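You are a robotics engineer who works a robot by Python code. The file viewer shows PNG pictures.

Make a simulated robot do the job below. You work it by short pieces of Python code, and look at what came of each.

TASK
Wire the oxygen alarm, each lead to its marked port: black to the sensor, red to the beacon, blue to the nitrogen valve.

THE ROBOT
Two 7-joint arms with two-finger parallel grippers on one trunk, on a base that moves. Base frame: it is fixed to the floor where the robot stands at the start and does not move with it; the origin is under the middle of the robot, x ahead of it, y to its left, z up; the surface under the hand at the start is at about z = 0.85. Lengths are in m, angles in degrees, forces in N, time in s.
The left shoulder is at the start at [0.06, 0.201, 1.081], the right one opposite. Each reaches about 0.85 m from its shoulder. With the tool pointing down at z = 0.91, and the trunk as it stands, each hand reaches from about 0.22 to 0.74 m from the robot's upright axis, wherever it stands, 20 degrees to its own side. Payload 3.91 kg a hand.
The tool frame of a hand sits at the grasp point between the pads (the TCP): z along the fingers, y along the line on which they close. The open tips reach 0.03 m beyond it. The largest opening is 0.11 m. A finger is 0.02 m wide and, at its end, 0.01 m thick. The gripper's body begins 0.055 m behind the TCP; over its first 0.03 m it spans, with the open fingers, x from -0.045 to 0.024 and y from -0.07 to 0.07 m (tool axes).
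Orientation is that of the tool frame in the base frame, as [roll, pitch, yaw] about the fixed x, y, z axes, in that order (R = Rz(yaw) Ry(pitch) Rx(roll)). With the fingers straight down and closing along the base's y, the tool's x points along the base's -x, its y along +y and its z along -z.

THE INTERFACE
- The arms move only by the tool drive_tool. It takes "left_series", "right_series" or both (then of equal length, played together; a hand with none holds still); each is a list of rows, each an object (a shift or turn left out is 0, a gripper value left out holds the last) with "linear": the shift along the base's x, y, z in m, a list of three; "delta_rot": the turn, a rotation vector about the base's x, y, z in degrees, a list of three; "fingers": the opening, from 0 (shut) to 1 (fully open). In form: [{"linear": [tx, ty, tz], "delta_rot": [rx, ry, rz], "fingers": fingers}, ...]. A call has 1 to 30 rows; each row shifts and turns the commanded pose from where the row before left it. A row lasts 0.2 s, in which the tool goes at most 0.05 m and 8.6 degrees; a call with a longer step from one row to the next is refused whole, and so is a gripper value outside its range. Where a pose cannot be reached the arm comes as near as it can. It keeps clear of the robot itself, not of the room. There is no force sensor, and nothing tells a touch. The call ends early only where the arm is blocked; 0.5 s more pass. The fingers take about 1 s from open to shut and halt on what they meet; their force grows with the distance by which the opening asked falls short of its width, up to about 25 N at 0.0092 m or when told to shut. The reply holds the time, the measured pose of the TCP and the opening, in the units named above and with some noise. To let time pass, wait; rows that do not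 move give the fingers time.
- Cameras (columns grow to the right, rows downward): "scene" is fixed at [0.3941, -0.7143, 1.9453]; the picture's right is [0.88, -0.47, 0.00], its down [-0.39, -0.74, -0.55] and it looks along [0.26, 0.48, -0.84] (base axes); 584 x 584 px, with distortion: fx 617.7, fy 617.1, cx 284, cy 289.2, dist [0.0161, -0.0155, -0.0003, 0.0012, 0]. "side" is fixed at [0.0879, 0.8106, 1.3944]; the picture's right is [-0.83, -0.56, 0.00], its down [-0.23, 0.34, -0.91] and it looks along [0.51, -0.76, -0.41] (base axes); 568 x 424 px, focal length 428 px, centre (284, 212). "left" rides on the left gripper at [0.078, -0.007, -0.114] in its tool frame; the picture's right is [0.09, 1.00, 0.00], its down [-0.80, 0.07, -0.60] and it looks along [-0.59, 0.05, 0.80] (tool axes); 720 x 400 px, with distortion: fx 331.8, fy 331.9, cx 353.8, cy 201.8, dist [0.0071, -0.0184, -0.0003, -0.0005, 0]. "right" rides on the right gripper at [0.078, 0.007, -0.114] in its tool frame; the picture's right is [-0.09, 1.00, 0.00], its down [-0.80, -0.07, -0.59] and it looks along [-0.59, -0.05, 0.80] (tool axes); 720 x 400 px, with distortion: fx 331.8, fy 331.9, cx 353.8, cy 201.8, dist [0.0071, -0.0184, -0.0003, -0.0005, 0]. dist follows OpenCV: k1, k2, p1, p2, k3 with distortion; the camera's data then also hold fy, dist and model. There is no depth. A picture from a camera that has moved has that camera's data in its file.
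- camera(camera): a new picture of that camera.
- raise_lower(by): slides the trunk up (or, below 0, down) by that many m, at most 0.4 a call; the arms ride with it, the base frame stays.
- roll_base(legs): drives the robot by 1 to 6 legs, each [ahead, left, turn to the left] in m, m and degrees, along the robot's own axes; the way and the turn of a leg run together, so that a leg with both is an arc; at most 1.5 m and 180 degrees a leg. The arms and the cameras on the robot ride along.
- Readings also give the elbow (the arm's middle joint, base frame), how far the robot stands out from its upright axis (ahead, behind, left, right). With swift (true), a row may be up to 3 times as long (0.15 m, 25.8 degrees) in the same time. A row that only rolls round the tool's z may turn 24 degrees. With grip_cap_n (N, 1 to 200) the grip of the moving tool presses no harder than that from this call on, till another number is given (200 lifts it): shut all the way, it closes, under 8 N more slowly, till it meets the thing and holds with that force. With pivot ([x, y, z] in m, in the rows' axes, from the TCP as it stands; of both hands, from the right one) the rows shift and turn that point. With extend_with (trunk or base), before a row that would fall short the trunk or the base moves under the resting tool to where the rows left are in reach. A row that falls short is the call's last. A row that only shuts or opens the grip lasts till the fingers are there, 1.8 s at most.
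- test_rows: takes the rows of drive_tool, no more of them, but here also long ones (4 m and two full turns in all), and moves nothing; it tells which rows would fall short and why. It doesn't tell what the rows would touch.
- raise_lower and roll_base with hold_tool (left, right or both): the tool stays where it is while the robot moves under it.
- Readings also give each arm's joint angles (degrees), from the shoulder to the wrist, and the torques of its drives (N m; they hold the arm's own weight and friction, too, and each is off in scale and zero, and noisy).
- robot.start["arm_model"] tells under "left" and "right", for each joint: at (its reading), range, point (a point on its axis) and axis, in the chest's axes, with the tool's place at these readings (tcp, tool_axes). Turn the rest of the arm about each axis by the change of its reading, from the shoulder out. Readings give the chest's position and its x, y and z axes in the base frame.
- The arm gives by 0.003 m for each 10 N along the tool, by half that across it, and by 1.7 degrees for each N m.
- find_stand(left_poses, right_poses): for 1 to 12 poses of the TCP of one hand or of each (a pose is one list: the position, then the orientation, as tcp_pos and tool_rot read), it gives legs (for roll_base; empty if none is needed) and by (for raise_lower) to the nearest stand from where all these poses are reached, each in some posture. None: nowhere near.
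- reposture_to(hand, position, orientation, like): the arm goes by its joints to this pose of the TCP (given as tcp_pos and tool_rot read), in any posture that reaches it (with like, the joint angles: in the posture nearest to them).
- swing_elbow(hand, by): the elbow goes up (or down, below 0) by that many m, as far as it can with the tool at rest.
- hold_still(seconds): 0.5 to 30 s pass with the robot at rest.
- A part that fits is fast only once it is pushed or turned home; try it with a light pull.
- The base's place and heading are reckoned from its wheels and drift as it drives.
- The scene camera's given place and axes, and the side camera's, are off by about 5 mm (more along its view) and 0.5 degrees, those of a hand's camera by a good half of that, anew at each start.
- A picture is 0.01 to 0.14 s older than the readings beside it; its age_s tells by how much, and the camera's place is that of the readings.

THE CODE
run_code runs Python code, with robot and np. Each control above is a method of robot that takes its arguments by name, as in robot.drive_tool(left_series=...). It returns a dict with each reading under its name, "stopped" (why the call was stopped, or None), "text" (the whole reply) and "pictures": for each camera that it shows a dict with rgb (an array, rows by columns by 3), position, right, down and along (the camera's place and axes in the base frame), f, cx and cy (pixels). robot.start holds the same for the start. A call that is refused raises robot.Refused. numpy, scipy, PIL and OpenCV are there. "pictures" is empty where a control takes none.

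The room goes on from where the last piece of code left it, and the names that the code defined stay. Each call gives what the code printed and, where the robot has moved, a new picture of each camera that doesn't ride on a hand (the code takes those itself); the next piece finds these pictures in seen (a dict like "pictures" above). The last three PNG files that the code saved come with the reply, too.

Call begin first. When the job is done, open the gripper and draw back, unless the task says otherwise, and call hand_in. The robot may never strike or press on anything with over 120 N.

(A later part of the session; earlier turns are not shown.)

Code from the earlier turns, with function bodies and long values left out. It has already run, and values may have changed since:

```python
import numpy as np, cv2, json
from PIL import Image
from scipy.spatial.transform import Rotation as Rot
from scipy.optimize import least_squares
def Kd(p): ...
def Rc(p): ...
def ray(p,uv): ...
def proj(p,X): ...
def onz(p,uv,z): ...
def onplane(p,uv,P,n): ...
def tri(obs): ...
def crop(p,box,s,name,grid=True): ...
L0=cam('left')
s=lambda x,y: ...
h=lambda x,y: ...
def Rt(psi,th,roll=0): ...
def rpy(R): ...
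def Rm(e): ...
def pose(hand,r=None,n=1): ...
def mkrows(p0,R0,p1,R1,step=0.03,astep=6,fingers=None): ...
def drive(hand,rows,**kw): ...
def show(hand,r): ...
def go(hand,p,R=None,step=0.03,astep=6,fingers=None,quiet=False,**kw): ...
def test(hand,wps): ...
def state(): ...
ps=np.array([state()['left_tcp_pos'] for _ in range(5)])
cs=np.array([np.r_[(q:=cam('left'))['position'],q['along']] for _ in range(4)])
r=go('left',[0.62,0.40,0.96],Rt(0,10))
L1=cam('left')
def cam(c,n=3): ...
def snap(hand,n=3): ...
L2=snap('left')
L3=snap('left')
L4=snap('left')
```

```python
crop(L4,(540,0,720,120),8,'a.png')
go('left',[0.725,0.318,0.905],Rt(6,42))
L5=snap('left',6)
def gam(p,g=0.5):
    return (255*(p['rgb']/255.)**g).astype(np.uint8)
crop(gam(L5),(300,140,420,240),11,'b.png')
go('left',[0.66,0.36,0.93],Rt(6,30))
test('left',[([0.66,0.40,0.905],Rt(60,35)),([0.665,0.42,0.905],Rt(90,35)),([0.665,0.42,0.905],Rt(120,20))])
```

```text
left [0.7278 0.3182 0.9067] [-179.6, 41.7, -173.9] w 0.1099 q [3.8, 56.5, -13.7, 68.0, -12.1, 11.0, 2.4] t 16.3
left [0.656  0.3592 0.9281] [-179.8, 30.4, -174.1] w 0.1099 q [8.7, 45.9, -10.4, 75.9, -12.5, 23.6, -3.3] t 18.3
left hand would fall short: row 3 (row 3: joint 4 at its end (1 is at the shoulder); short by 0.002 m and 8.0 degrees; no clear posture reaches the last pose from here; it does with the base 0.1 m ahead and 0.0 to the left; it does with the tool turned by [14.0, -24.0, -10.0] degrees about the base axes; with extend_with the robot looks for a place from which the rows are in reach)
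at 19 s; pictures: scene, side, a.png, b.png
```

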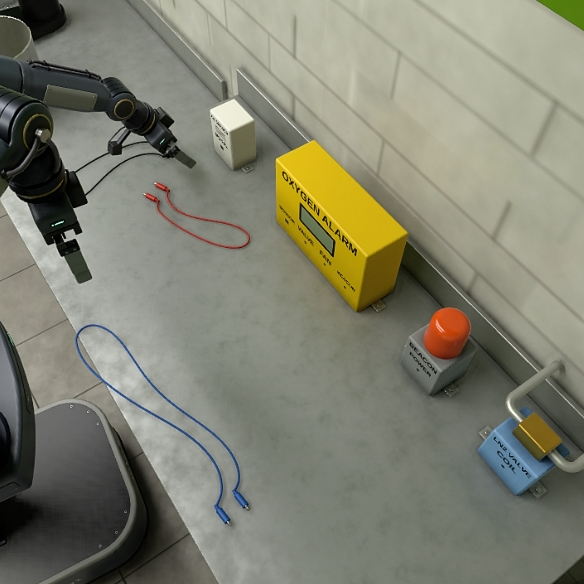

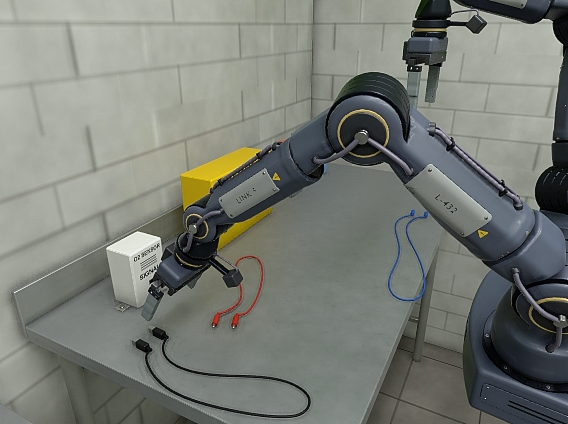

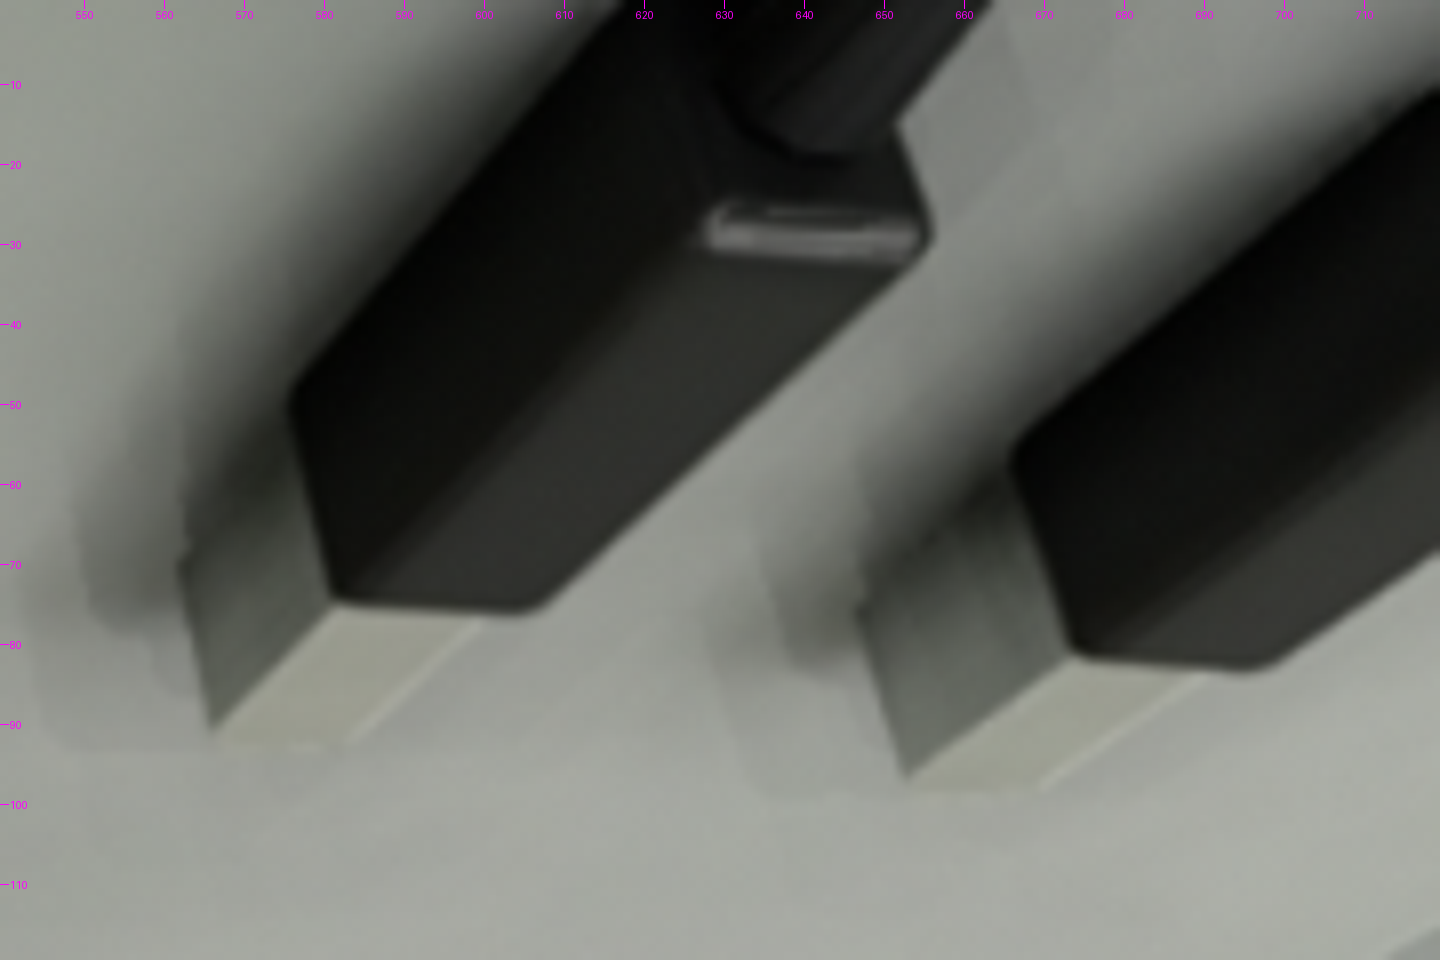

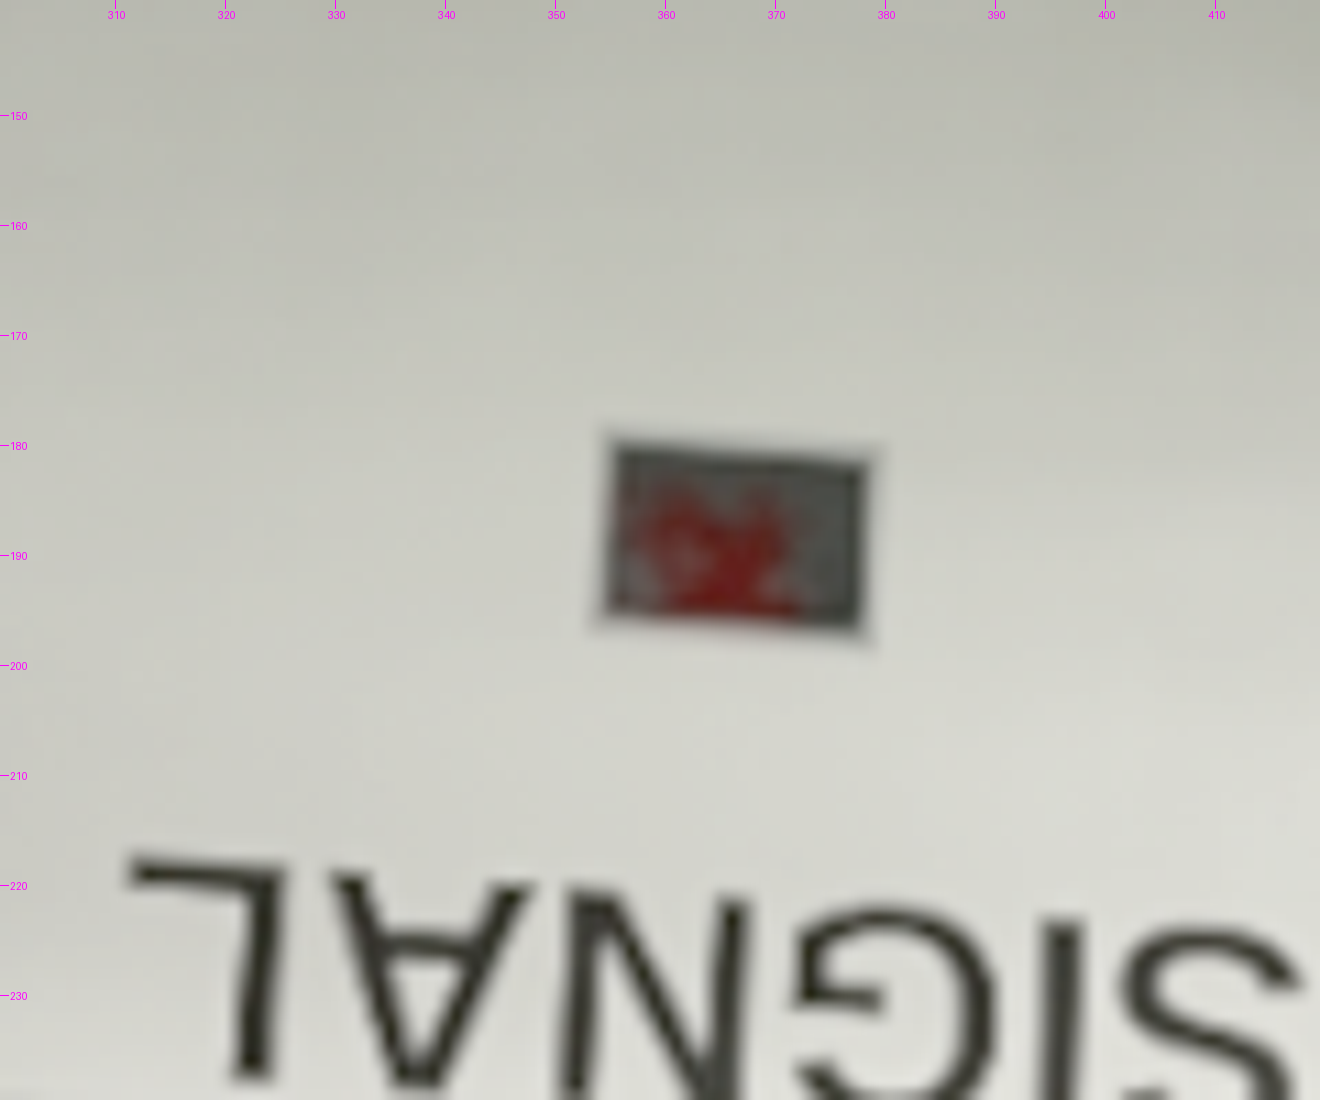

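```python
go('left',[0.665,0.41,0.905],Rt(80,35))
L6=snap('left')
crop(gam(L6,0.7),(260,0,460,160),7,'a.png')
c4=[(363.2,197.9),(384.8,198.5),(384.6,212.9),(362.8,212.4)]
c5=[(354.3,179.3),(379.1,180.9),(378.4,197.3),(353.8,195.8)]
Pc,e=tri([(L4,np.mean(c4,0)),(L5,np.mean(c5,0)),(L0,h(748,476))]);print(Pc,e)
n=np.array([np.cos(np.radians(6.5)),np.sin(np.radians(6.5)),0])
Q=np.array([onplane(L5,u,Pc,n) for u in c5]);print(Q,np.linalg.norm(Q-np.roll(Q,1,0),axis=1))
print(tri([(L2,(311.5,166)),(L4,(566,91))]),tri([(L2,(326.7,166.5)),(L4,(583,92.5))]))
a=tri([(L2,(311.5,166)),(L4,(566,91))])[0]
print(onplane(L4,(562,69.5),a,np.array([1,0,0])))
```

```text
left [0.6693 0.41   0.9048] [-180.0, 35.3, -99.9] w 0.1099 q [-10.5, 74.3, -56.5, 48.2, -0.4, 53.4, 75.0] t 22.2
[0.7647 0.3306 0.8948] [0.6, 0.28, 0.55]
[[0.7655 0.3238 0.8906]
 [0.7639 0.3373 0.8904]
 [0.7639 0.3373 0.8996]
 [0.7654 0.3241 0.8998]] [0.0092 0.0136 0.0092 0.0133]
(array([0.682 , 0.4039, 0.8636]), [0.55, 0.55]) (array([0.682 , 0.412 , 0.8632]), [0.82, 0.82])
[0.682  0.4034 0.8529]
at 23 s; pictures: scene, side, a.png
```

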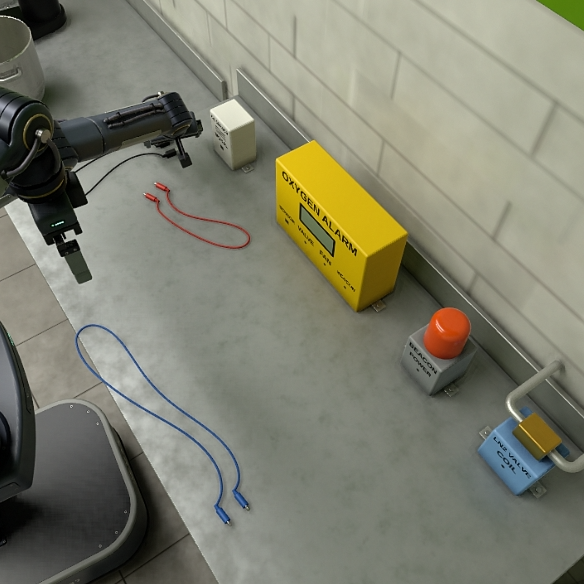

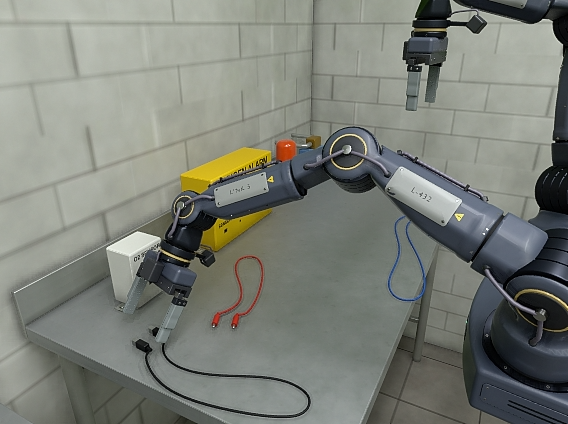

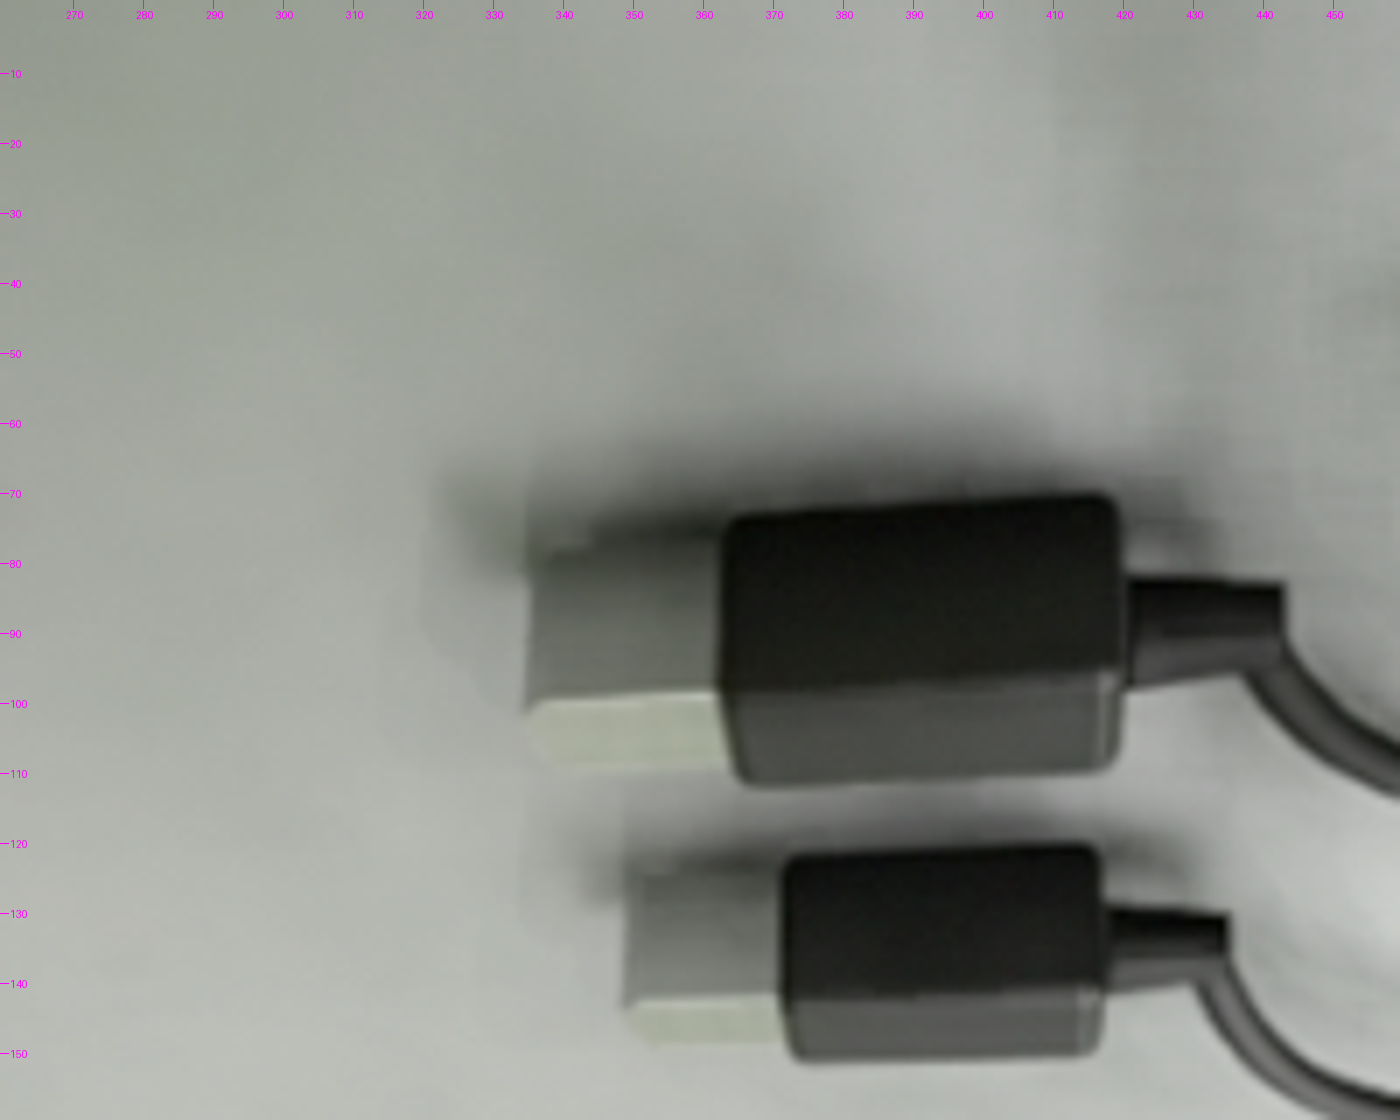

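```python
go('left',[0.66,0.33,0.96],Rt(30,35))
r=go('left',[0.70,0.30,0.93],Rt(6.5,35))
def rel(hand,d=(0,0,0),rv=(0,0,0),n=1,fingers=None,**kw):
    rows=[{'linear':(np.array(d,float)/n).tolist(),'delta_rot':(np.array(rv,float)/n).tolist()} for _ in range(n)]
    if fingers is not None:
        for q in rows:q['fingers']=fingers
    return drive(hand,rows,**kw)
for d in [None,(0,0,0),(.001,0,0),(.001,0,0),(-.001,0,0),(-.001,0,0),(0,.001,0),(0,.001,0),(0,-.001,0),(0,-.001,0),(0,0,.001),(0,0,.001),(0,0,-.001),(0,0,-.001),None]:
    r=state() if d is None else rel('left',d)
    print(d,r['left_tcp_pos'],r['left_tool_rot'],r['t'],r['chest position'],r['left_joint torques'])
```

```text
left [0.6582 0.3293 0.9598] [-179.8, 34.8, -149.3] w 0.1099 q [-17.2, 50.5, -38.9, 78.9, -11.4, 22.3, 33.7] t 25.5
left [0.7003 0.3012 0.9302] [179.8, 34.8, -173.8] w 0.1099 q [-0.1, 51.7, -15.0, 71.1, -14.5, 20.5, 6.5] t 27.4
None [0.7003, 0.3021, 0.9289] [179.9, 34.9, -173.7] 27.9 [0.0035, -0.0, 1.0813] [-6.04, -17.97, 1.35, -5.55, -0.09, -0.64, -0.01]
(0, 0, 0) [0.7002, 0.3021, 0.9289] [179.9, 34.9, -173.7] 28.1 [0.0035, -0.0, 1.0813] [-5.92, -17.85, 1.73, -5.81, -0.05, -0.58, 0.04]
(0.001, 0, 0) [0.701, 0.3015, 0.9296] [179.9, 34.9, -173.7] 28.6 [0.0035, -0.0, 1.0813] [-6.07, -17.29, 1.41, -6.16, -0.11, -0.54, 0.01]
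(0.001, 0, 0) [0.7012, 0.3028, 0.9295] [179.8, 34.8, -173.7] 29.3 [0.0035, -0.0, 1.0813] [-5.63, -17.38, 2.12, -5.93, -0.07, -0.51, -0.03]
(-0.001, 0, 0) [0.7014, 0.3016, 0.9309] [179.9, 35.0, -173.6] 29.8 [0.0034, -0.0, 1.0813] [-5.95, -17.77, 1.32, -5.6, -0.09, -0.56, 0.04]
(-0.001, 0, 0) [0.7007, 0.302, 0.9307] [179.9, 35.0, -173.6] 30.2 [0.0034, -0.0, 1.0813] [-5.83, -17.82, 1.58, -5.51, -0.11, -0.65, -0.03]
(0, 0.001, 0) [0.7009, 0.3019, 0.93] [179.9, 34.8, -173.6] 30.8 [0.0035, 0.0001, 1.0813] [-5.5, -17.23, 1.83, -5.78, -0.05, -0.65, -0.09]
(0, 0.001, 0) [0.6997, 0.3032, 0.9294] [179.9, 34.9, -173.6] 31.3 [0.0035, 0.0001, 1.0813] [-5.39, -17.53, 1.98, -5.89, -0.07, -0.52, -0.04]
(0, -0.001, 0) [0.7008, 0.3036, 0.9293] [179.9, 34.9, -173.7] 31.8 [0.0035, -0.0, 1.0813] [-6.1, -17.23, 1.51, -6.17, -0.12, -0.5, 0.03]
(0, -0.001, 0) [0.6994, 0.3021, 0.9293] [179.9, 34.9, -173.7] 32.2 [0.0034, -0.0, 1.0813] [-5.96, -18.01, 1.32, -5.52, -0.14, -0.65, 0.05]
(0, 0, 0.001) [0.6999, 0.3013, 0.9309] [179.9, 34.9, -173.7] 32.6 [0.0034, -0.0, 1.0813] [-5.91, -17.87, 1.4, -5.57, -0.12, -0.5, 0.01]
(0, 0, 0.001) [0.7007, 0.3005, 0.9314] [179.9, 34.9, -173.7] 33.2 [0.0035, -0.0, 1.0813] [-5.95, -17.06, 1.71, -6.11, -0.07, -0.5, 0.05]
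(0, 0, -0.001) [0.6997, 0.3011, 0.9303] [179.9, 34.8, -173.8] 33.6 [0.0035, 0.0001, 1.0813] [-5.5, -16.91, 2.04, -6.32, -0.03, -0.68, -0.07]
(0, 0, -0.001) [0.6994, 0.3019, 0.9294] [179.9, 34.9, -173.7] 34.0 [0.0035, -0.0, 1.0813] [-5.81, -17.16, 1.35, -5.44, -0.12, -0.66, 0.07]
None [0.6994, 0.302, 0.9293] [179.9, 34.9, -173.7] 34.5 [0.0035, -0.0, 1.0813] [-5.67, -17.47, 1.5, -5.83, -0.07, -0.59, -0.03]
at 35 s; pictures: scene, side
```

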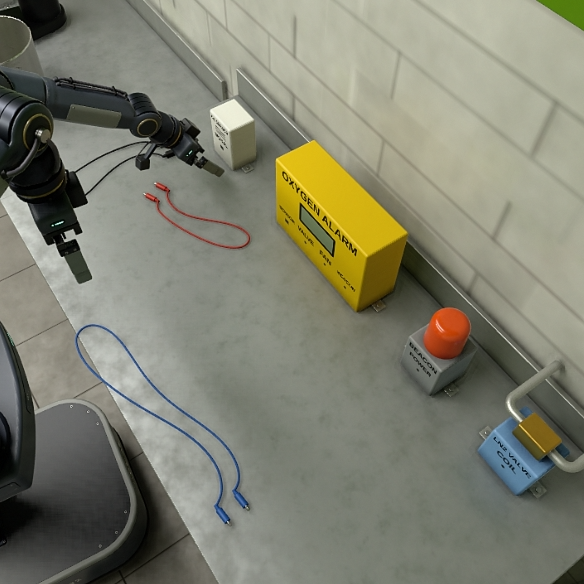

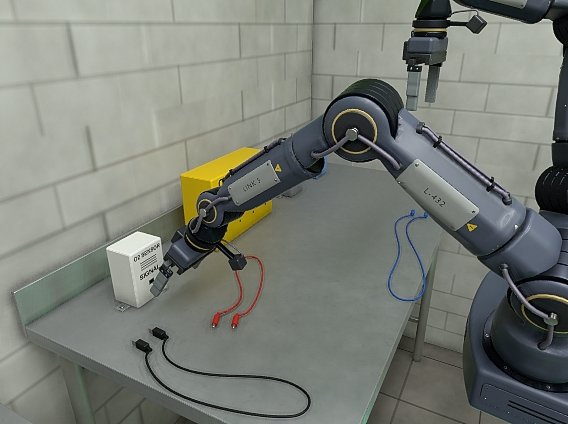

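```python
def blob(p,uv,rad=14,ch=1):
    g=p['rgb'][...,ch].astype(float)
    u,v=uv
    for it in range(2):
        x0,y0=int(round(u))-rad,int(round(v))-rad
        if x0<0 or y0<0 or x0+2*rad+1>g.shape[1] or y0+2*rad+1>g.shape[0]: return None
        w=g[y0:y0+2*rad+1,x0:x0+2*rad+1]
        bg=np.median(np.r_[w[0],w[-1],w[:,0],w[:,-1]]);lo=np.percentile(w,1)
        m=(w<(bg+lo)/2).astype(np.uint8)
        n,lab,st,ce=cv2.connectedComponentsWithStats(m)
        if n<2:return None
        k=1+np.argmin([np.linalg.norm(ce[i]-rad)+(100 if st[i,4]<5 else 0) for i in range(1,n)])
        mm=cv2.dilate((lab==k).astype(np.uint8),np.ones((5,5),np.uint8))
        a=np.clip(((bg-w)/(bg-lo)-0.2)/0.55,0,1)*mm
        yy,xx=np.mgrid[:2*rad+1,:2*rad+1]
        u,v=x0+(a*xx).sum()/a.sum(),y0+(a*yy).sum()/a.sum()
    return np.array([u,v,a.sum()])
cum=np.zeros(3)
for d in [None,(0,0,0),(0,.001,0),(0,.001,0),(0,.001,0),None,None,(0,-.001,0),(0,-.001,0),(0,-.001,0),(0,0,.001),(0,0,.001),(0,0,.001),(0,0,-.001),(0,0,-.001),(0,0,-.001),None,None]:
    if d is not None: rel('left',d);cum+=d
    p=snap('left',2);e=proj(p,Pc);b=blob(p,e,18)
    print(cum*1000,p['tcp'],rpy(p['R']).round(1),'pred',e.round(2),'seen',b.round(2),'diff',(b[:2]-e).round(2))
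```

```text
[0. 0. 0.] [0.6994 0.302  0.9294] [ 179.9   34.9 -173.7] pred [381.34 178.15] seen [381.42 179.32 265.93] diff [0.08 1.17]
[0. 0. 0.] [0.6994 0.302  0.9294] [ 179.9   34.9 -173.7] pred [381.37 178.15] seen [381.47 179.33 266.04] diff [0.1  1.17]
[0. 1. 0.] [0.6994 0.302  0.9294] [ 179.9   34.9 -173.7] pred [381.33 178.16] seen [381.43 179.36 266.24] diff [0.09 1.2 ]
[0. 2. 0.] [0.7008 0.3036 0.9284] [ 179.9   34.9 -173.7] pred [378.2  179.81] seen [379.15 178.86 267.86] diff [ 0.95 -0.95]
[0. 3. 0.] [0.7008 0.3047 0.9292] [ 179.8   34.9 -173.7] pred [377.38 179.29] seen [378.01 178.66 268.53] diff [ 0.63 -0.63]
[0. 3. 0.] [0.7008 0.3046 0.9292] [ 179.8   34.9 -173.7] pred [377.38 179.29] seen [378.03 178.67 269.05] diff [ 0.65 -0.61]
[0. 3. 0.] [0.7008 0.3046 0.9292] [ 179.8   34.9 -173.7] pred [377.38 179.29] seen [378.03 178.7  268.28] diff [ 0.64 -0.59]
[0. 2. 0.] [0.7006 0.3033 0.9302] [ 179.8   34.9 -173.7] pred [378.39 178.04] seen [379.34 177.32 267.25] diff [ 0.95 -0.71]
[0. 1. 0.] [0.7022 0.3019 0.9304] [ 179.8   34.9 -173.7] pred [381.36 176.51] seen [380.91 177.97 266.82] diff [-0.46  1.46]
[0. 0. 0.] [0.702  0.3025 0.9305] [ 179.8   34.9 -173.7] pred [382.76 177.16] seen [383.14 178.29 266.4 ] diff [0.38 1.13]
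[0. 0. 1.] [0.7003 0.3009 0.9316] [ 179.8   34.9 -173.7] pred [380.09 176.37] seen [383.16 177.1  264.25] diff [3.06 0.73]
[0. 0. 2.] [0.701  0.3002 0.9327] [ 179.8   34.9 -173.7] pred [384.26 176.5 ] seen [383.2  174.94 262.2 ] diff [-1.06 -1.56]
[0. 0. 3.] [0.7013 0.3006 0.9332] [ 179.8   34.9 -173.7] pred [382.53 173.09] seen [383.26 173.74 262.26] diff [0.73 0.65]
[0. 0. 2.] [0.7007 0.302  0.9332] [ 179.8   34.9 -173.7] pred [382.63 173.38] seen [382.23 173.62 263.94] diff [-0.4   0.24]
[0. 0. 1.] [0.7008 0.3021 0.932 ] [-180.    34.9 -173.7] pred [382.86 175.09] seen [382.73 176.05 263.05] diff [-0.13  0.96]
[0. 0. 0.] [0.7007 0.3015 0.9303] [-180.    34.9 -173.7] pred [381.2  178.23] seen [382.74 177.83 265.7 ] diff [ 1.54 -0.4 ]
[0. 0. 0.] [0.7008 0.3015 0.9303] [-180.    34.9 -173.7] pred [381.25 178.15] seen [382.73 177.69 266.55] diff [ 1.49 -0.45]
[0. 0. 0.] [0.7008 0.3015 0.9304] [-180.    34.9 -173.7] pred [381.28 178.15] seen [382.74 177.67 265.79] diff [ 1.46 -0.48]
at 50 s; pictures: scene, side
```

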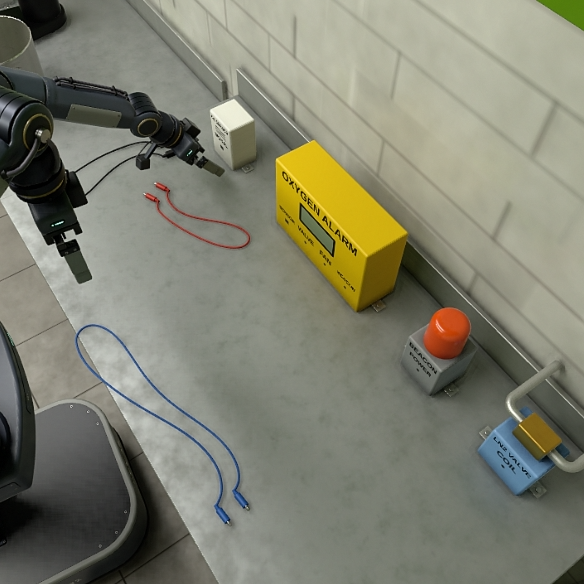

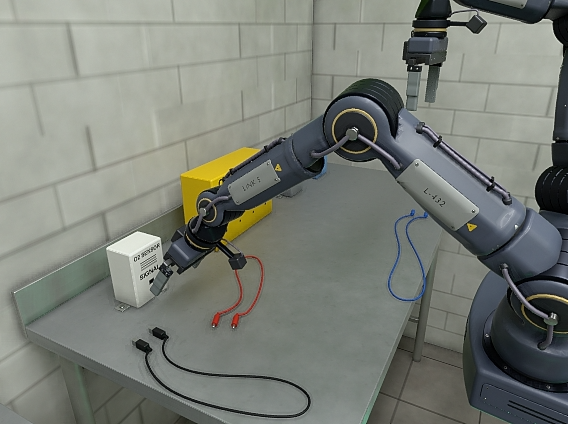

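```python
CMD={'left':[np.array([0.7006,0.3017,0.9298]),Rt(6.3,34.9)],'right':[np.array([0.3653,-0.0937,1.2699]),Rt(0.1,0)]}
def go(hand,p=None,R=None,step=0.03,astep=6,fingers=None,quiet=False,**kw):
    p0,R0=CMD[hand]
    if R is None:R=R0
    if p is None:p=p0
    p=np.array(p,float)
    r=drive(hand,mkrows(p0,R0,p,R,step,astep,fingers),**kw)
    CMD[hand]=[p,R]
    pm,Rm_=pose(hand,r)
    if r['stopped'] or np.linalg.norm(pm-p)>0.008:
        print('!! off by',(pm-p)*1000, r['text'][:300] if r['stopped'] else '')
        if r['stopped']: CMD[hand]=[pm,Rm_]
    if not quiet: show(hand,r)
    return r
def test(hand,wps):
    p0,R0=CMD[hand];rows=[]
    for p,R in wps:
        rows.append({'linear':(np.array(p)-p0).tolist(),'delta_rot':Rot.from_matrix(R@R0.T).as_rotvec(degrees=True).tolist()});p0,R0=np.array(p),R
    r=robot.test_rows(**{hand+'_series':rows});print(r['text']);return r
wps=[([0.68,0.33,0.93],Rt(6.5,25)),([0.68,0.33,0.94],Rt(6.5,35,20)),([0.68,0.33,0.94],Rt(6.5,35,-20)),([0.67,0.36,0.93],Rt(-25,35)),([0.68,0.27,0.93],Rt(35,35)),
([0.69,0.19,0.93],Rt(6.5,35)),([0.70,0.12,0.93],Rt(-25,35)),([0.71,0.05,0.92],Rt(6.5,35)),([0.71,0.02,0.94],Rt(6.5,35,20)),([0.71,0.02,0.94],Rt(6.5,35,-20)),([0.72,-0.03,0.92],Rt(6.5,45)),([0.70,-0.03,0.92],Rt(6.5,22)),([0.71,-0.02,0.93],Rt(-30,35)),([0.69,0.0,0.93],Rt(25,35)),([0.62,0.05,0.98],Rt(6.5,35))]
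r=test('left',wps)
```

```text
every row is in reach
at 50 s; pictures: scene, side
```

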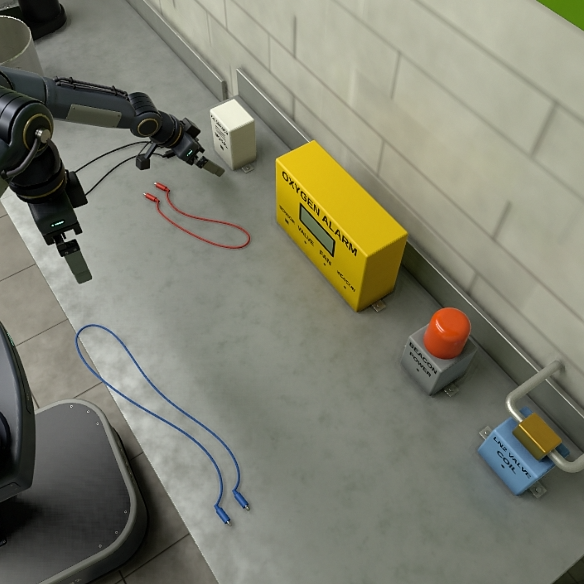

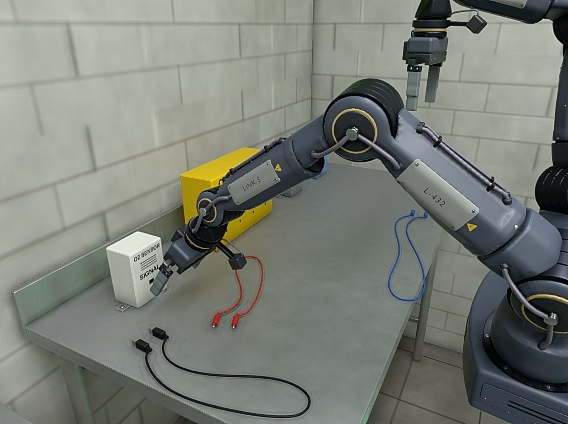

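```python
go('right',[0.36,-0.36,1.22])
SV=[]
for p,R in wps:
    r=go('left',p,R,quiet=True)
    if r['stopped']:break
    q=snap('left',2);q['cmd']=np.array(p);SV.append(q);print((q['tcp']-p)*1000,Rot.from_matrix(q['R']@R.T).as_rotvec(degrees=True).round(2))
def mosaic(ims,cols,name):
    w,h_=ims[0].size;rows=-(-len(ims)//cols);M=Image.new('RGB',(w*cols,h_*rows))
    for i,m in enumerate(ims):M.paste(m,((i%cols)*w,(i//cols)*h_))
    M.save(name)
mosaic([Image.fromarray(q['rgb'][:270]).resize((540,202)) for q in SV],3,'a.png')
crop(SV[10],(0,0,720,300),2,'b.png')
```

```text
right [ 0.3562 -0.3615  1.222 ] [180.0, -0.1, -179.9] w 0.1098 q [-16.1, -2.4, -21.0, 84.5, -21.0, 95.6, -7.3] t 53.0
[-0.6  0.1  1.9] [ 0.15 -0.49 -0.16]
[ 1.1 -1.2  0. ] [ 0.21 -0.01 -0.1 ]
[ 1.  -0.6  0.3] [ 0.03 -0.19  0.01]
[ 0.3  0.8 -0.7] [-0.23 -0.11 -0.12]
[0.6 0.4 0.1] [ 0.24 -0.2   0.06]
[-0.1 -2.2  0.8] [ 0.11 -0.29 -0.04]
[ 0.6 -0.3  1.4] [ 0.12  0.06 -0.14]
[-0.2 -0.7 -0.7] [-0.2  -0.43  0.13]
[-0.5 -1.5  0.6] [ 0.11 -0.1  -0.15]
[ 1.2 -1.1  0.5] [ 0.38 -0.17  0.33]
[ 1.4 -2.1  0.8] [0.21 0.02 0.01]
[ 0.4 -1.1  0.8] [ 0.1  -0.09  0.14]
[ 1.1 -1.4  1.3] [-0.03 -0.21  0.16]
[ 1.3 -1.1  1.2] [0.3  0.14 0.03]
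[ 2.7 -2.2  2.7] [ 0.2  -0.28  0.12]
at 85 s; pictures: scene, side, a.png, b.png
```

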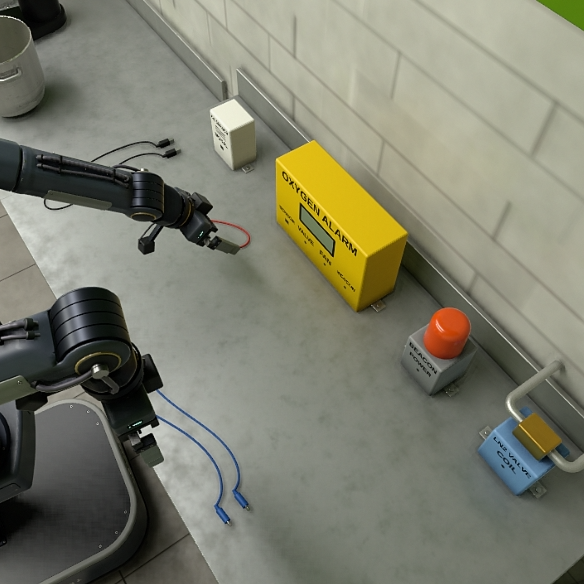

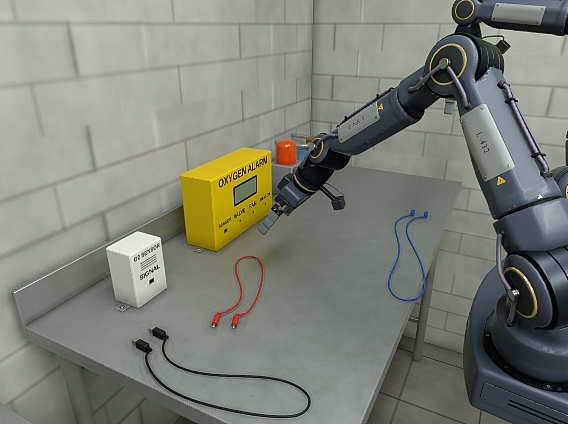

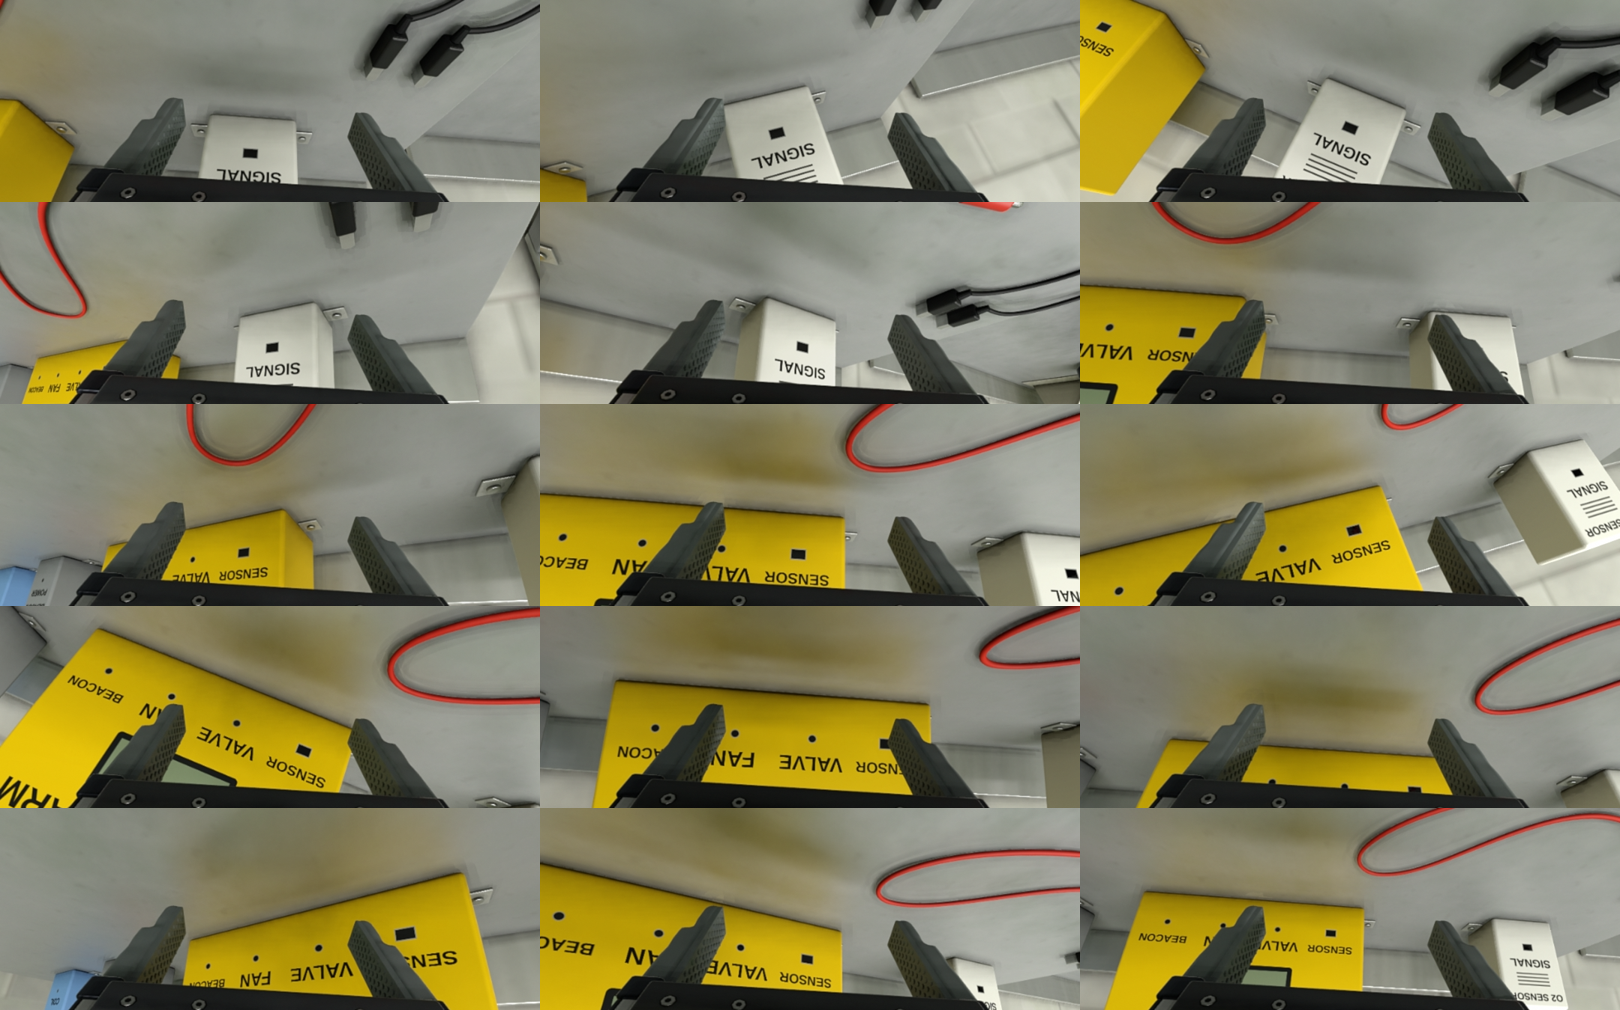

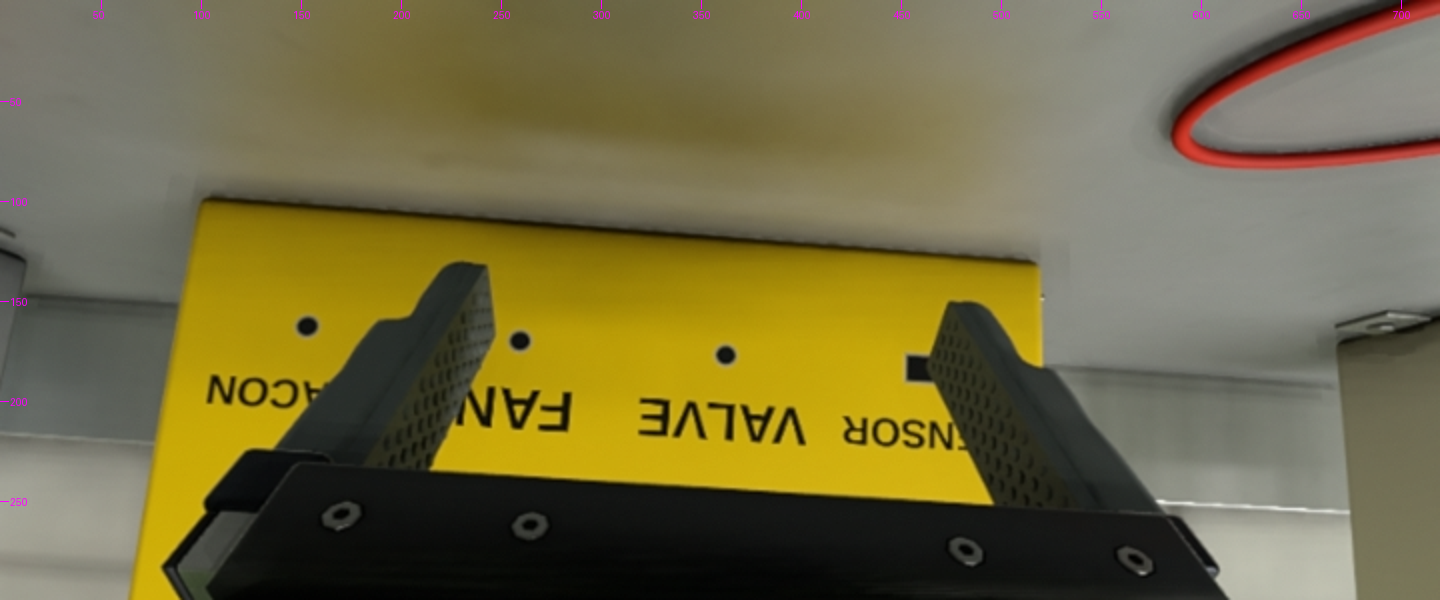

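```python
PORT={'S':Pc.copy(),'AS':np.array([0.7955,0.051,0.895]),'AV':np.array([0.8035,-0.0185,0.895]),'AF':np.array([0.8115,-0.088,0.895]),'AB':np.array([0.8195,-0.1575,0.895])}
mask=np.zeros((400,720),np.uint8)
cv2.fillPoly(mask,[np.array([(222,128),(246,128),(251,168),(218,236),(492,253),(460,183),(472,147),(494,148),(530,182),(570,256),(720,270),(720,400),(0,400),(0,300),(120,222),(138,222),(186,156),(205,154)])],1)
mask=cv2.dilate(mask,np.ones((15,15),np.uint8))
VW=SV+[L4,L5]
OB=[]
for i,q in enumerate(VW):
    for k,P in PORT.items():
        if np.dot(P-q['position'],q['along'])<0.05: continue
        e=proj(q,P)
        if not(15<e[0]<705 and 15<e[1]<385) or mask[int(e[1]),int(e[0])]:continue
        b=blob(q,e,17 if k in('S','AS') else 10,0)
        if b is None or np.linalg.norm(b[:2]-e)>10 or mask[int(b[1]),int(b[0])]:continue
        OB.append((i,k,b[:2]))
print(len(OB))
def corr(p,he,dp=np.zeros(3),dr=np.zeros(3)):
    q=dict(p);M=Rc(p)
    M2=Rot.from_rotvec(dr).as_matrix()@M@Rot.from_rotvec(he[3:]).as_matrix()
    q['position']=p['position']+M@he[:3]+dp;q['right'],q['down'],q['along']=M2.T;return q
keys=list(PORT)
def res(x,ret=False):
    he=x[:6];P=x[6:21].reshape(-1,3);D=x[21:].reshape(-1,6)
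    qs=[corr(q,he,D[i,:3],D[i,3:]) for i,q in enumerate(VW)]
    e=np.array([proj(qs[i],P[keys.index(k)])-b for i,k,b in OB])
    if ret:return e
    return np.r_[e.ravel()/0.25,(D[:,:3]/0.0005).ravel(),(D[:,3:]/0.001).ravel(),he[:3]/0.003,he[3:]/0.006]
x0=np.r_[np.zeros(6),np.array(list(PORT.values())).ravel(),np.zeros(6*len(VW))]
sol=least_squares(res,x0,loss='soft_l1',x_scale=0.001)
C=np.linalg.inv(sol.jac.T@sol.jac);sd=np.sqrt(np.diag(C))
print('he',sol.x[:3]*1000,np.degrees(sol.x[3:6]),'sd',sd[:3]*1000,np.degrees(sd[3:6]))
print(sol.x[6:21].reshape(-1,3),sd[6:21]*1000)
print(np.abs(res(sol.x,True)).max(1).round(2))
print(sol.x[21:].reshape(-1,6).std(0)*1000)
```

```text
25
he [-2.0061 -0.5457 -2.8339] [0.1807 0.1827 0.2095] sd [1.0797 1.0134 0.8687] [0.1248 0.1844 0.0913]
[[ 0.7635  0.3291  0.8945]
 [ 0.7951  0.0555  0.8945]
 [ 0.8029 -0.0139  0.8945]
 [ 0.8129 -0.0842  0.8936]
 [ 0.8209 -0.154   0.8937]] [0.9652 0.8678 1.0004 0.8391 0.8794 0.9948 1.0399 0.8643 1.0357 2.1645 1.3337 1.2927 2.6449 1.7936 1.5198]
[0.08 0.04 0.07 0.08 0.02 0.1  0.06 0.1  0.05 0.11 0.06 0.1  0.08 0.07 0.08 0.08 0.01 0.06 0.02 0.11 0.06 0.04 0.06 0.06 0.02]
[0.1352 0.3845 0.4776 0.1505 0.2768 0.2938]
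at 85 s; pictures: none, as the robot has not moved
```

```python
def extract(VW,PORT,he,tol=8):
    OB=[]
    for i,q in enumerate(VW):
        qq=corr(q,he)
        for k,P in PORT.items():
            if np.dot(P-q['position'],q['along'])<0.05: continue
            e=proj(qq,P)
            if not(11<e[0]<708 and 11<e[1]<385) or mask[int(e[1]),int(e[0])]:continue
            b=blob(q,e,16 if k in('S','AS') else 10,0)
            if b is None or np.linalg.norm(b[:2]-e)>tol or mask[int(b[1]),int(b[0])]:continue
            OB.append((i,k,b[:2]))
    return OB
PORT=dict(zip(keys,sol.x[6:21].reshape(-1,3)))
OB=extract(VW,PORT,sol.x[:6]);print(len(OB),[(i,k) for i,k,b in OB])
sol=least_squares(res,sol.x,loss='soft_l1',x_scale=0.001)
C=np.linalg.inv(sol.jac.T@sol.jac);sd=np.sqrt(np.diag(C))
print('he',sol.x[:3]*1000,np.degrees(sol.x[3:6]),'sd',sd[:3]*1000,np.degrees(sd[3:6]))
print(sol.x[6:21].reshape(-1,3),sd[6:21]*1000)
print(np.abs(res(sol.x,True)).max(1).round(2))
# nominal camera in tool frame
allv=SV+[L2,L3,L4,L5,L6]
ct=np.array([q['R'].T@(q['position']-q['tcp']) for q in allv]);print(ct.mean(0),ct.std(0))
Rct=Rot.from_matrix([q['R'].T@Rc(q) for q in allv]).mean().as_matrix();print(Rct)
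TC0={'left':dict(position=ct.mean(0),right=Rct[:,0],down=Rct[:,1],along=Rct[:,2],**{k:L2[k] for k in('f','fy','cx','cy','dist')})}
F=np.array([[.01,-.055,.03],[-.01,-.055,.03],[.01,.055,.03],[-.01,.055,.03]])
print(proj(TC0['left'],F));print(proj(corr(TC0['left'],sol.x[:6]),F))
a=crop(SV[3],(200,120,270,190),10,None);b=crop(SV[3],(450,135,520,205),10,None);mosaic([a,b],2,'a.png')
```

```text
41 [(0, 'S'), (1, 'S'), (2, 'S'), (2, 'AS'), (3, 'S'), (3, 'AF'), (3, 'AB'), (4, 'S'), (5, 'AS'), (5, 'AV'), (6, 'AS'), (6, 'AV'), (7, 'AS'), (7, 'AF'), (7, 'AB'), (8, 'S'), (8, 'AS'), (8, 'AV'), (8, 'AB'), (9, 'AS'), (9, 'AV'), (9, 'AF'), (9, 'AB'), (10, 'AV'), (10, 'AB'), (12, 'AS'), (12, 'AV'), (12, 'AF'), (12, 'AB'), (13, 'S'), (13, 'AS'), (13, 'AV'), (13, 'AF'), (13, 'AB'), (14, 'S'), (14, 'AS'), (14, 'AV'), (14, 'AB'), (15, 'S'), (16, 'S'), (16, 'AB')]
he [-2.207  -0.593  -3.1957] [0.1556 0.2265 0.1608] sd [0.76   0.9535 0.6953] [0.0906 0.1262 0.0819]
[[ 0.7629  0.329   0.8948]
 [ 0.7952  0.0558  0.8945]
 [ 0.8034 -0.0139  0.8944]
 [ 0.8122 -0.0837  0.8942]
 [ 0.8206 -0.1537  0.894 ]] [0.8743 0.7635 0.9963 0.7951 0.7758 0.9797 0.9591 0.7541 1.0156 1.1921 0.7304 1.0615 1.4268 0.7739 1.1183]
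[0.08 0.04 0.08 0.07 0.07 0.07 0.06 0.1  0.06 0.06 0.05 0.16 0.26 0.04 0.05 0.06 0.02 0.05 0.07 0.1  0.02 0.02 0.11 0.09 0.04 0.1  0.04 0.06 0.04 0.08 0.03
 0.05 0.05 0.03 0.12 0.1  0.07 0.05 0.06 0.04 0.94]
[ 0.0785 -0.0067 -0.1143] [0.0007 0.0008 0.0008]
[[ 0.0877 -0.801  -0.5922]
 [ 0.9961  0.0706  0.0521]
 [ 0.     -0.5945  0.8041]]
[[237.1414 127.8302]
 [241.98   165.2082]
 [469.0429 146.6691]
 [457.6876 181.4719]]
[[242.5888 131.751 ]
 [246.9225 168.2341]
 [469.6052 149.6283]
 [458.4654 183.601 ]]
at 85 s; pictures: a.png
```

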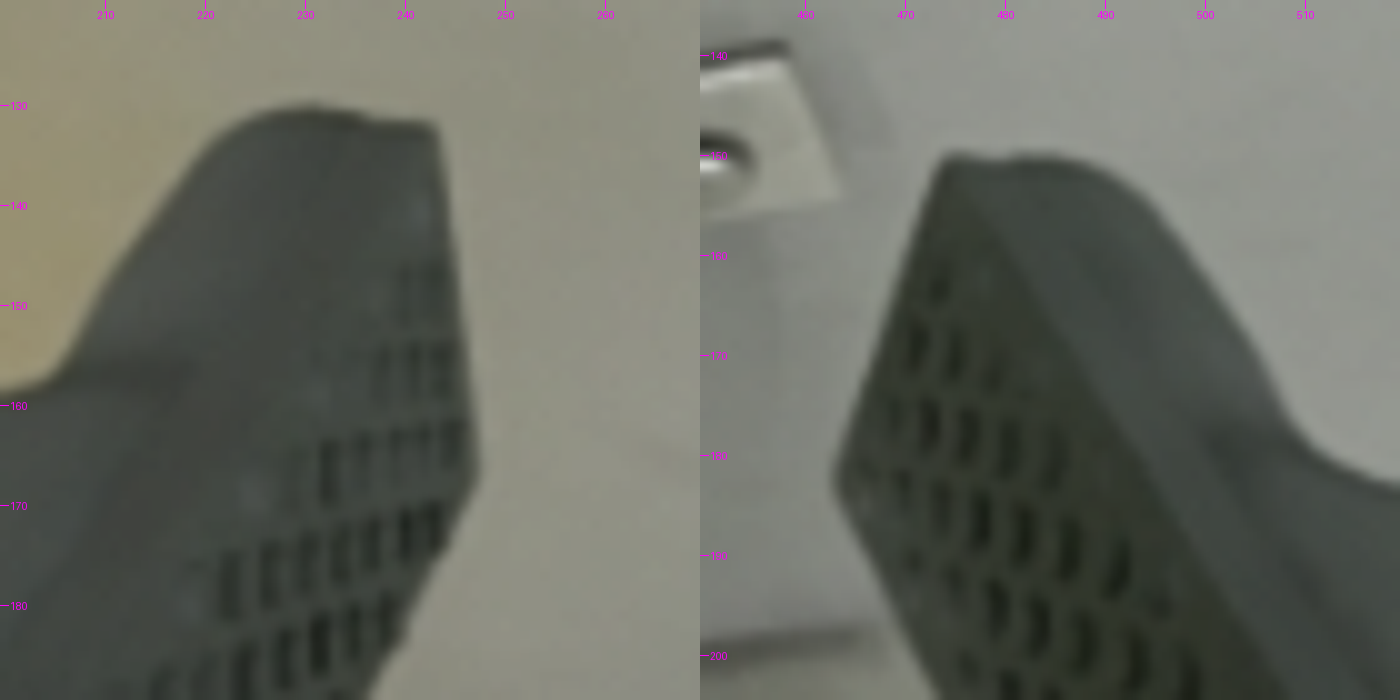

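```python
Fo=np.array([(243.3,131.7),(247.5,167),(473.7,149.8),(462.6,183)])
OB=[o for o in OB if not(o[0]==16 and o[1]=='AB')]
def res2(x): return np.r_[res(x),((proj(corr(TC0['left'],x[:6]),F)-Fo)/0.8).ravel()]
sol=least_squares(res2,sol.x,loss='soft_l1',x_scale=0.001)
C=np.linalg.inv(sol.jac.T@sol.jac);sd=np.sqrt(np.diag(C))
print('he',sol.x[:3]*1000,np.degrees(sol.x[3:6]),'sd',sd[:3]*1000,np.degrees(sd[3:6]))
print(sol.x[6:21].reshape(-1,3));print(proj(corr(TC0['left'],sol.x[:6]),F)-Fo, sol.x[21:].reshape(-1,6).std(0)*1000)
HE={'left':sol.x[:6].copy(),'right':np.zeros(6)}
PORT=dict(zip(keys,sol.x[6:21].reshape(-1,3).copy()))
TC={'left':corr(TC0['left'],HE['left'])}
d=PORT['AS']-PORT['AB'];print('alarm yaw',np.degrees(np.arctan2(-d[0],d[1])))
cl=lambda p:corr(p,HE['left'])
# plug B (nearer, y~0.41) and plug A (y~0.45)
print('B nose top front -y',tri([(cl(L2),(311.3,166)),(cl(L4),(565.8,91)),(cl(L6),(334.8,100.7))]))
print('B nose bottom front -y',tri([(cl(L4),(561.8,70)),(cl(L6),(335.2,80))]))
print('A nose top front -y',tri([(cl(L2),(383.3,169.3)),(cl(L4),(652.8,97)),(cl(L6),(348.6,143))]))
print('B body top front +y',tri([(cl(L2),(329,148.5)),(cl(L3),(335,120)),(cl(L4),(607,76)),(cl(L6),(365,111.7))]))
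print('B body top rear +y',tri([(cl(L2),(330,104)),(cl(L3),(335.5,87)),(cl(L4),(656,30)),(cl(L6),(419,109))]))
print('B body top rear -y',tri([(cl(L2),(306.3,103.5)),(cl(L3),(307.3,86)),(cl(L6),(420,95))]))
print('B body bot rear -y',tri([(cl(L3),(309.5,60.5)),(cl(L6),(419,70))]))
print('B tail',tri([(cl(L2),(318,77.5)),(cl(L3),(319.3,55)),(cl(L6),(442.8,88.5))]))
print('A tail',tri([(cl(L2),(399.7,81)),(cl(L3),(421.7,61.5)),(cl(L6),(435,135))]))
print('sensor bottom edge',[onplane(cl(L4),u,PORT['S'],n) for u in [(313,145.5),(440,147.5)]],[onz(cl(L4),u,0.85) for u in [(313,145.5),(440,147.5)]])
```

```text
he [-2.9625 -0.6001 -2.1283] [0.1473 0.1689 0.168 ] sd [0.5508 0.3746 0.6643] [0.0879 0.1396 0.0769]
[[ 0.7642  0.3282  0.8944]
 [ 0.796   0.0549  0.8944]
 [ 0.804  -0.0147  0.8944]
 [ 0.8125 -0.0843  0.8942]
 [ 0.8207 -0.1541  0.8942]]
[[ 0.5064 -0.4348]
 [ 0.6111  1.0014]
 [-1.4089 -0.5939]
 [-1.6785  0.425 ]] [0.2742 0.6265 0.4694 0.2136 0.2963 0.4725]
alarm yaw 6.736482455415434
B nose top front -y (array([0.6805, 0.4015, 0.8638]), [0.47, 0.11, 0.56])
B nose bottom front -y (array([0.6816, 0.4026, 0.8518]), [0.34, 0.34])
A nose top front -y (array([0.679 , 0.4409, 0.8636]), [0.45, 0.15, 0.48])
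B body top front +y (array([0.6684, 0.4109, 0.8639]), [0.4, 0.63, 0.51, 0.28])
B body top rear +y (array([0.6443, 0.4102, 0.8638]), [0.36, 0.97, 1.11, 1.05])
B body top rear -y (array([0.6443, 0.3991, 0.8644]), [0.86, 0.61, 0.64])
B body bot rear -y (array([0.6441, 0.3993, 0.8513]), [0.24, 0.24])
B tail (array([0.6338, 0.4038, 0.8578]), [0.69, 0.51, 0.49])
A tail (array([0.632 , 0.4431, 0.8581]), [0.76, 0.68, 0.17])
sensor bottom edge [array([0.7689, 0.2869, 0.8522]), array([0.7593, 0.3715, 0.852 ])] [array([0.773 , 0.2866, 0.85  ]), array([0.763 , 0.3728, 0.85  ])]
at 85 s; pictures: none, as the robot has not moved
```

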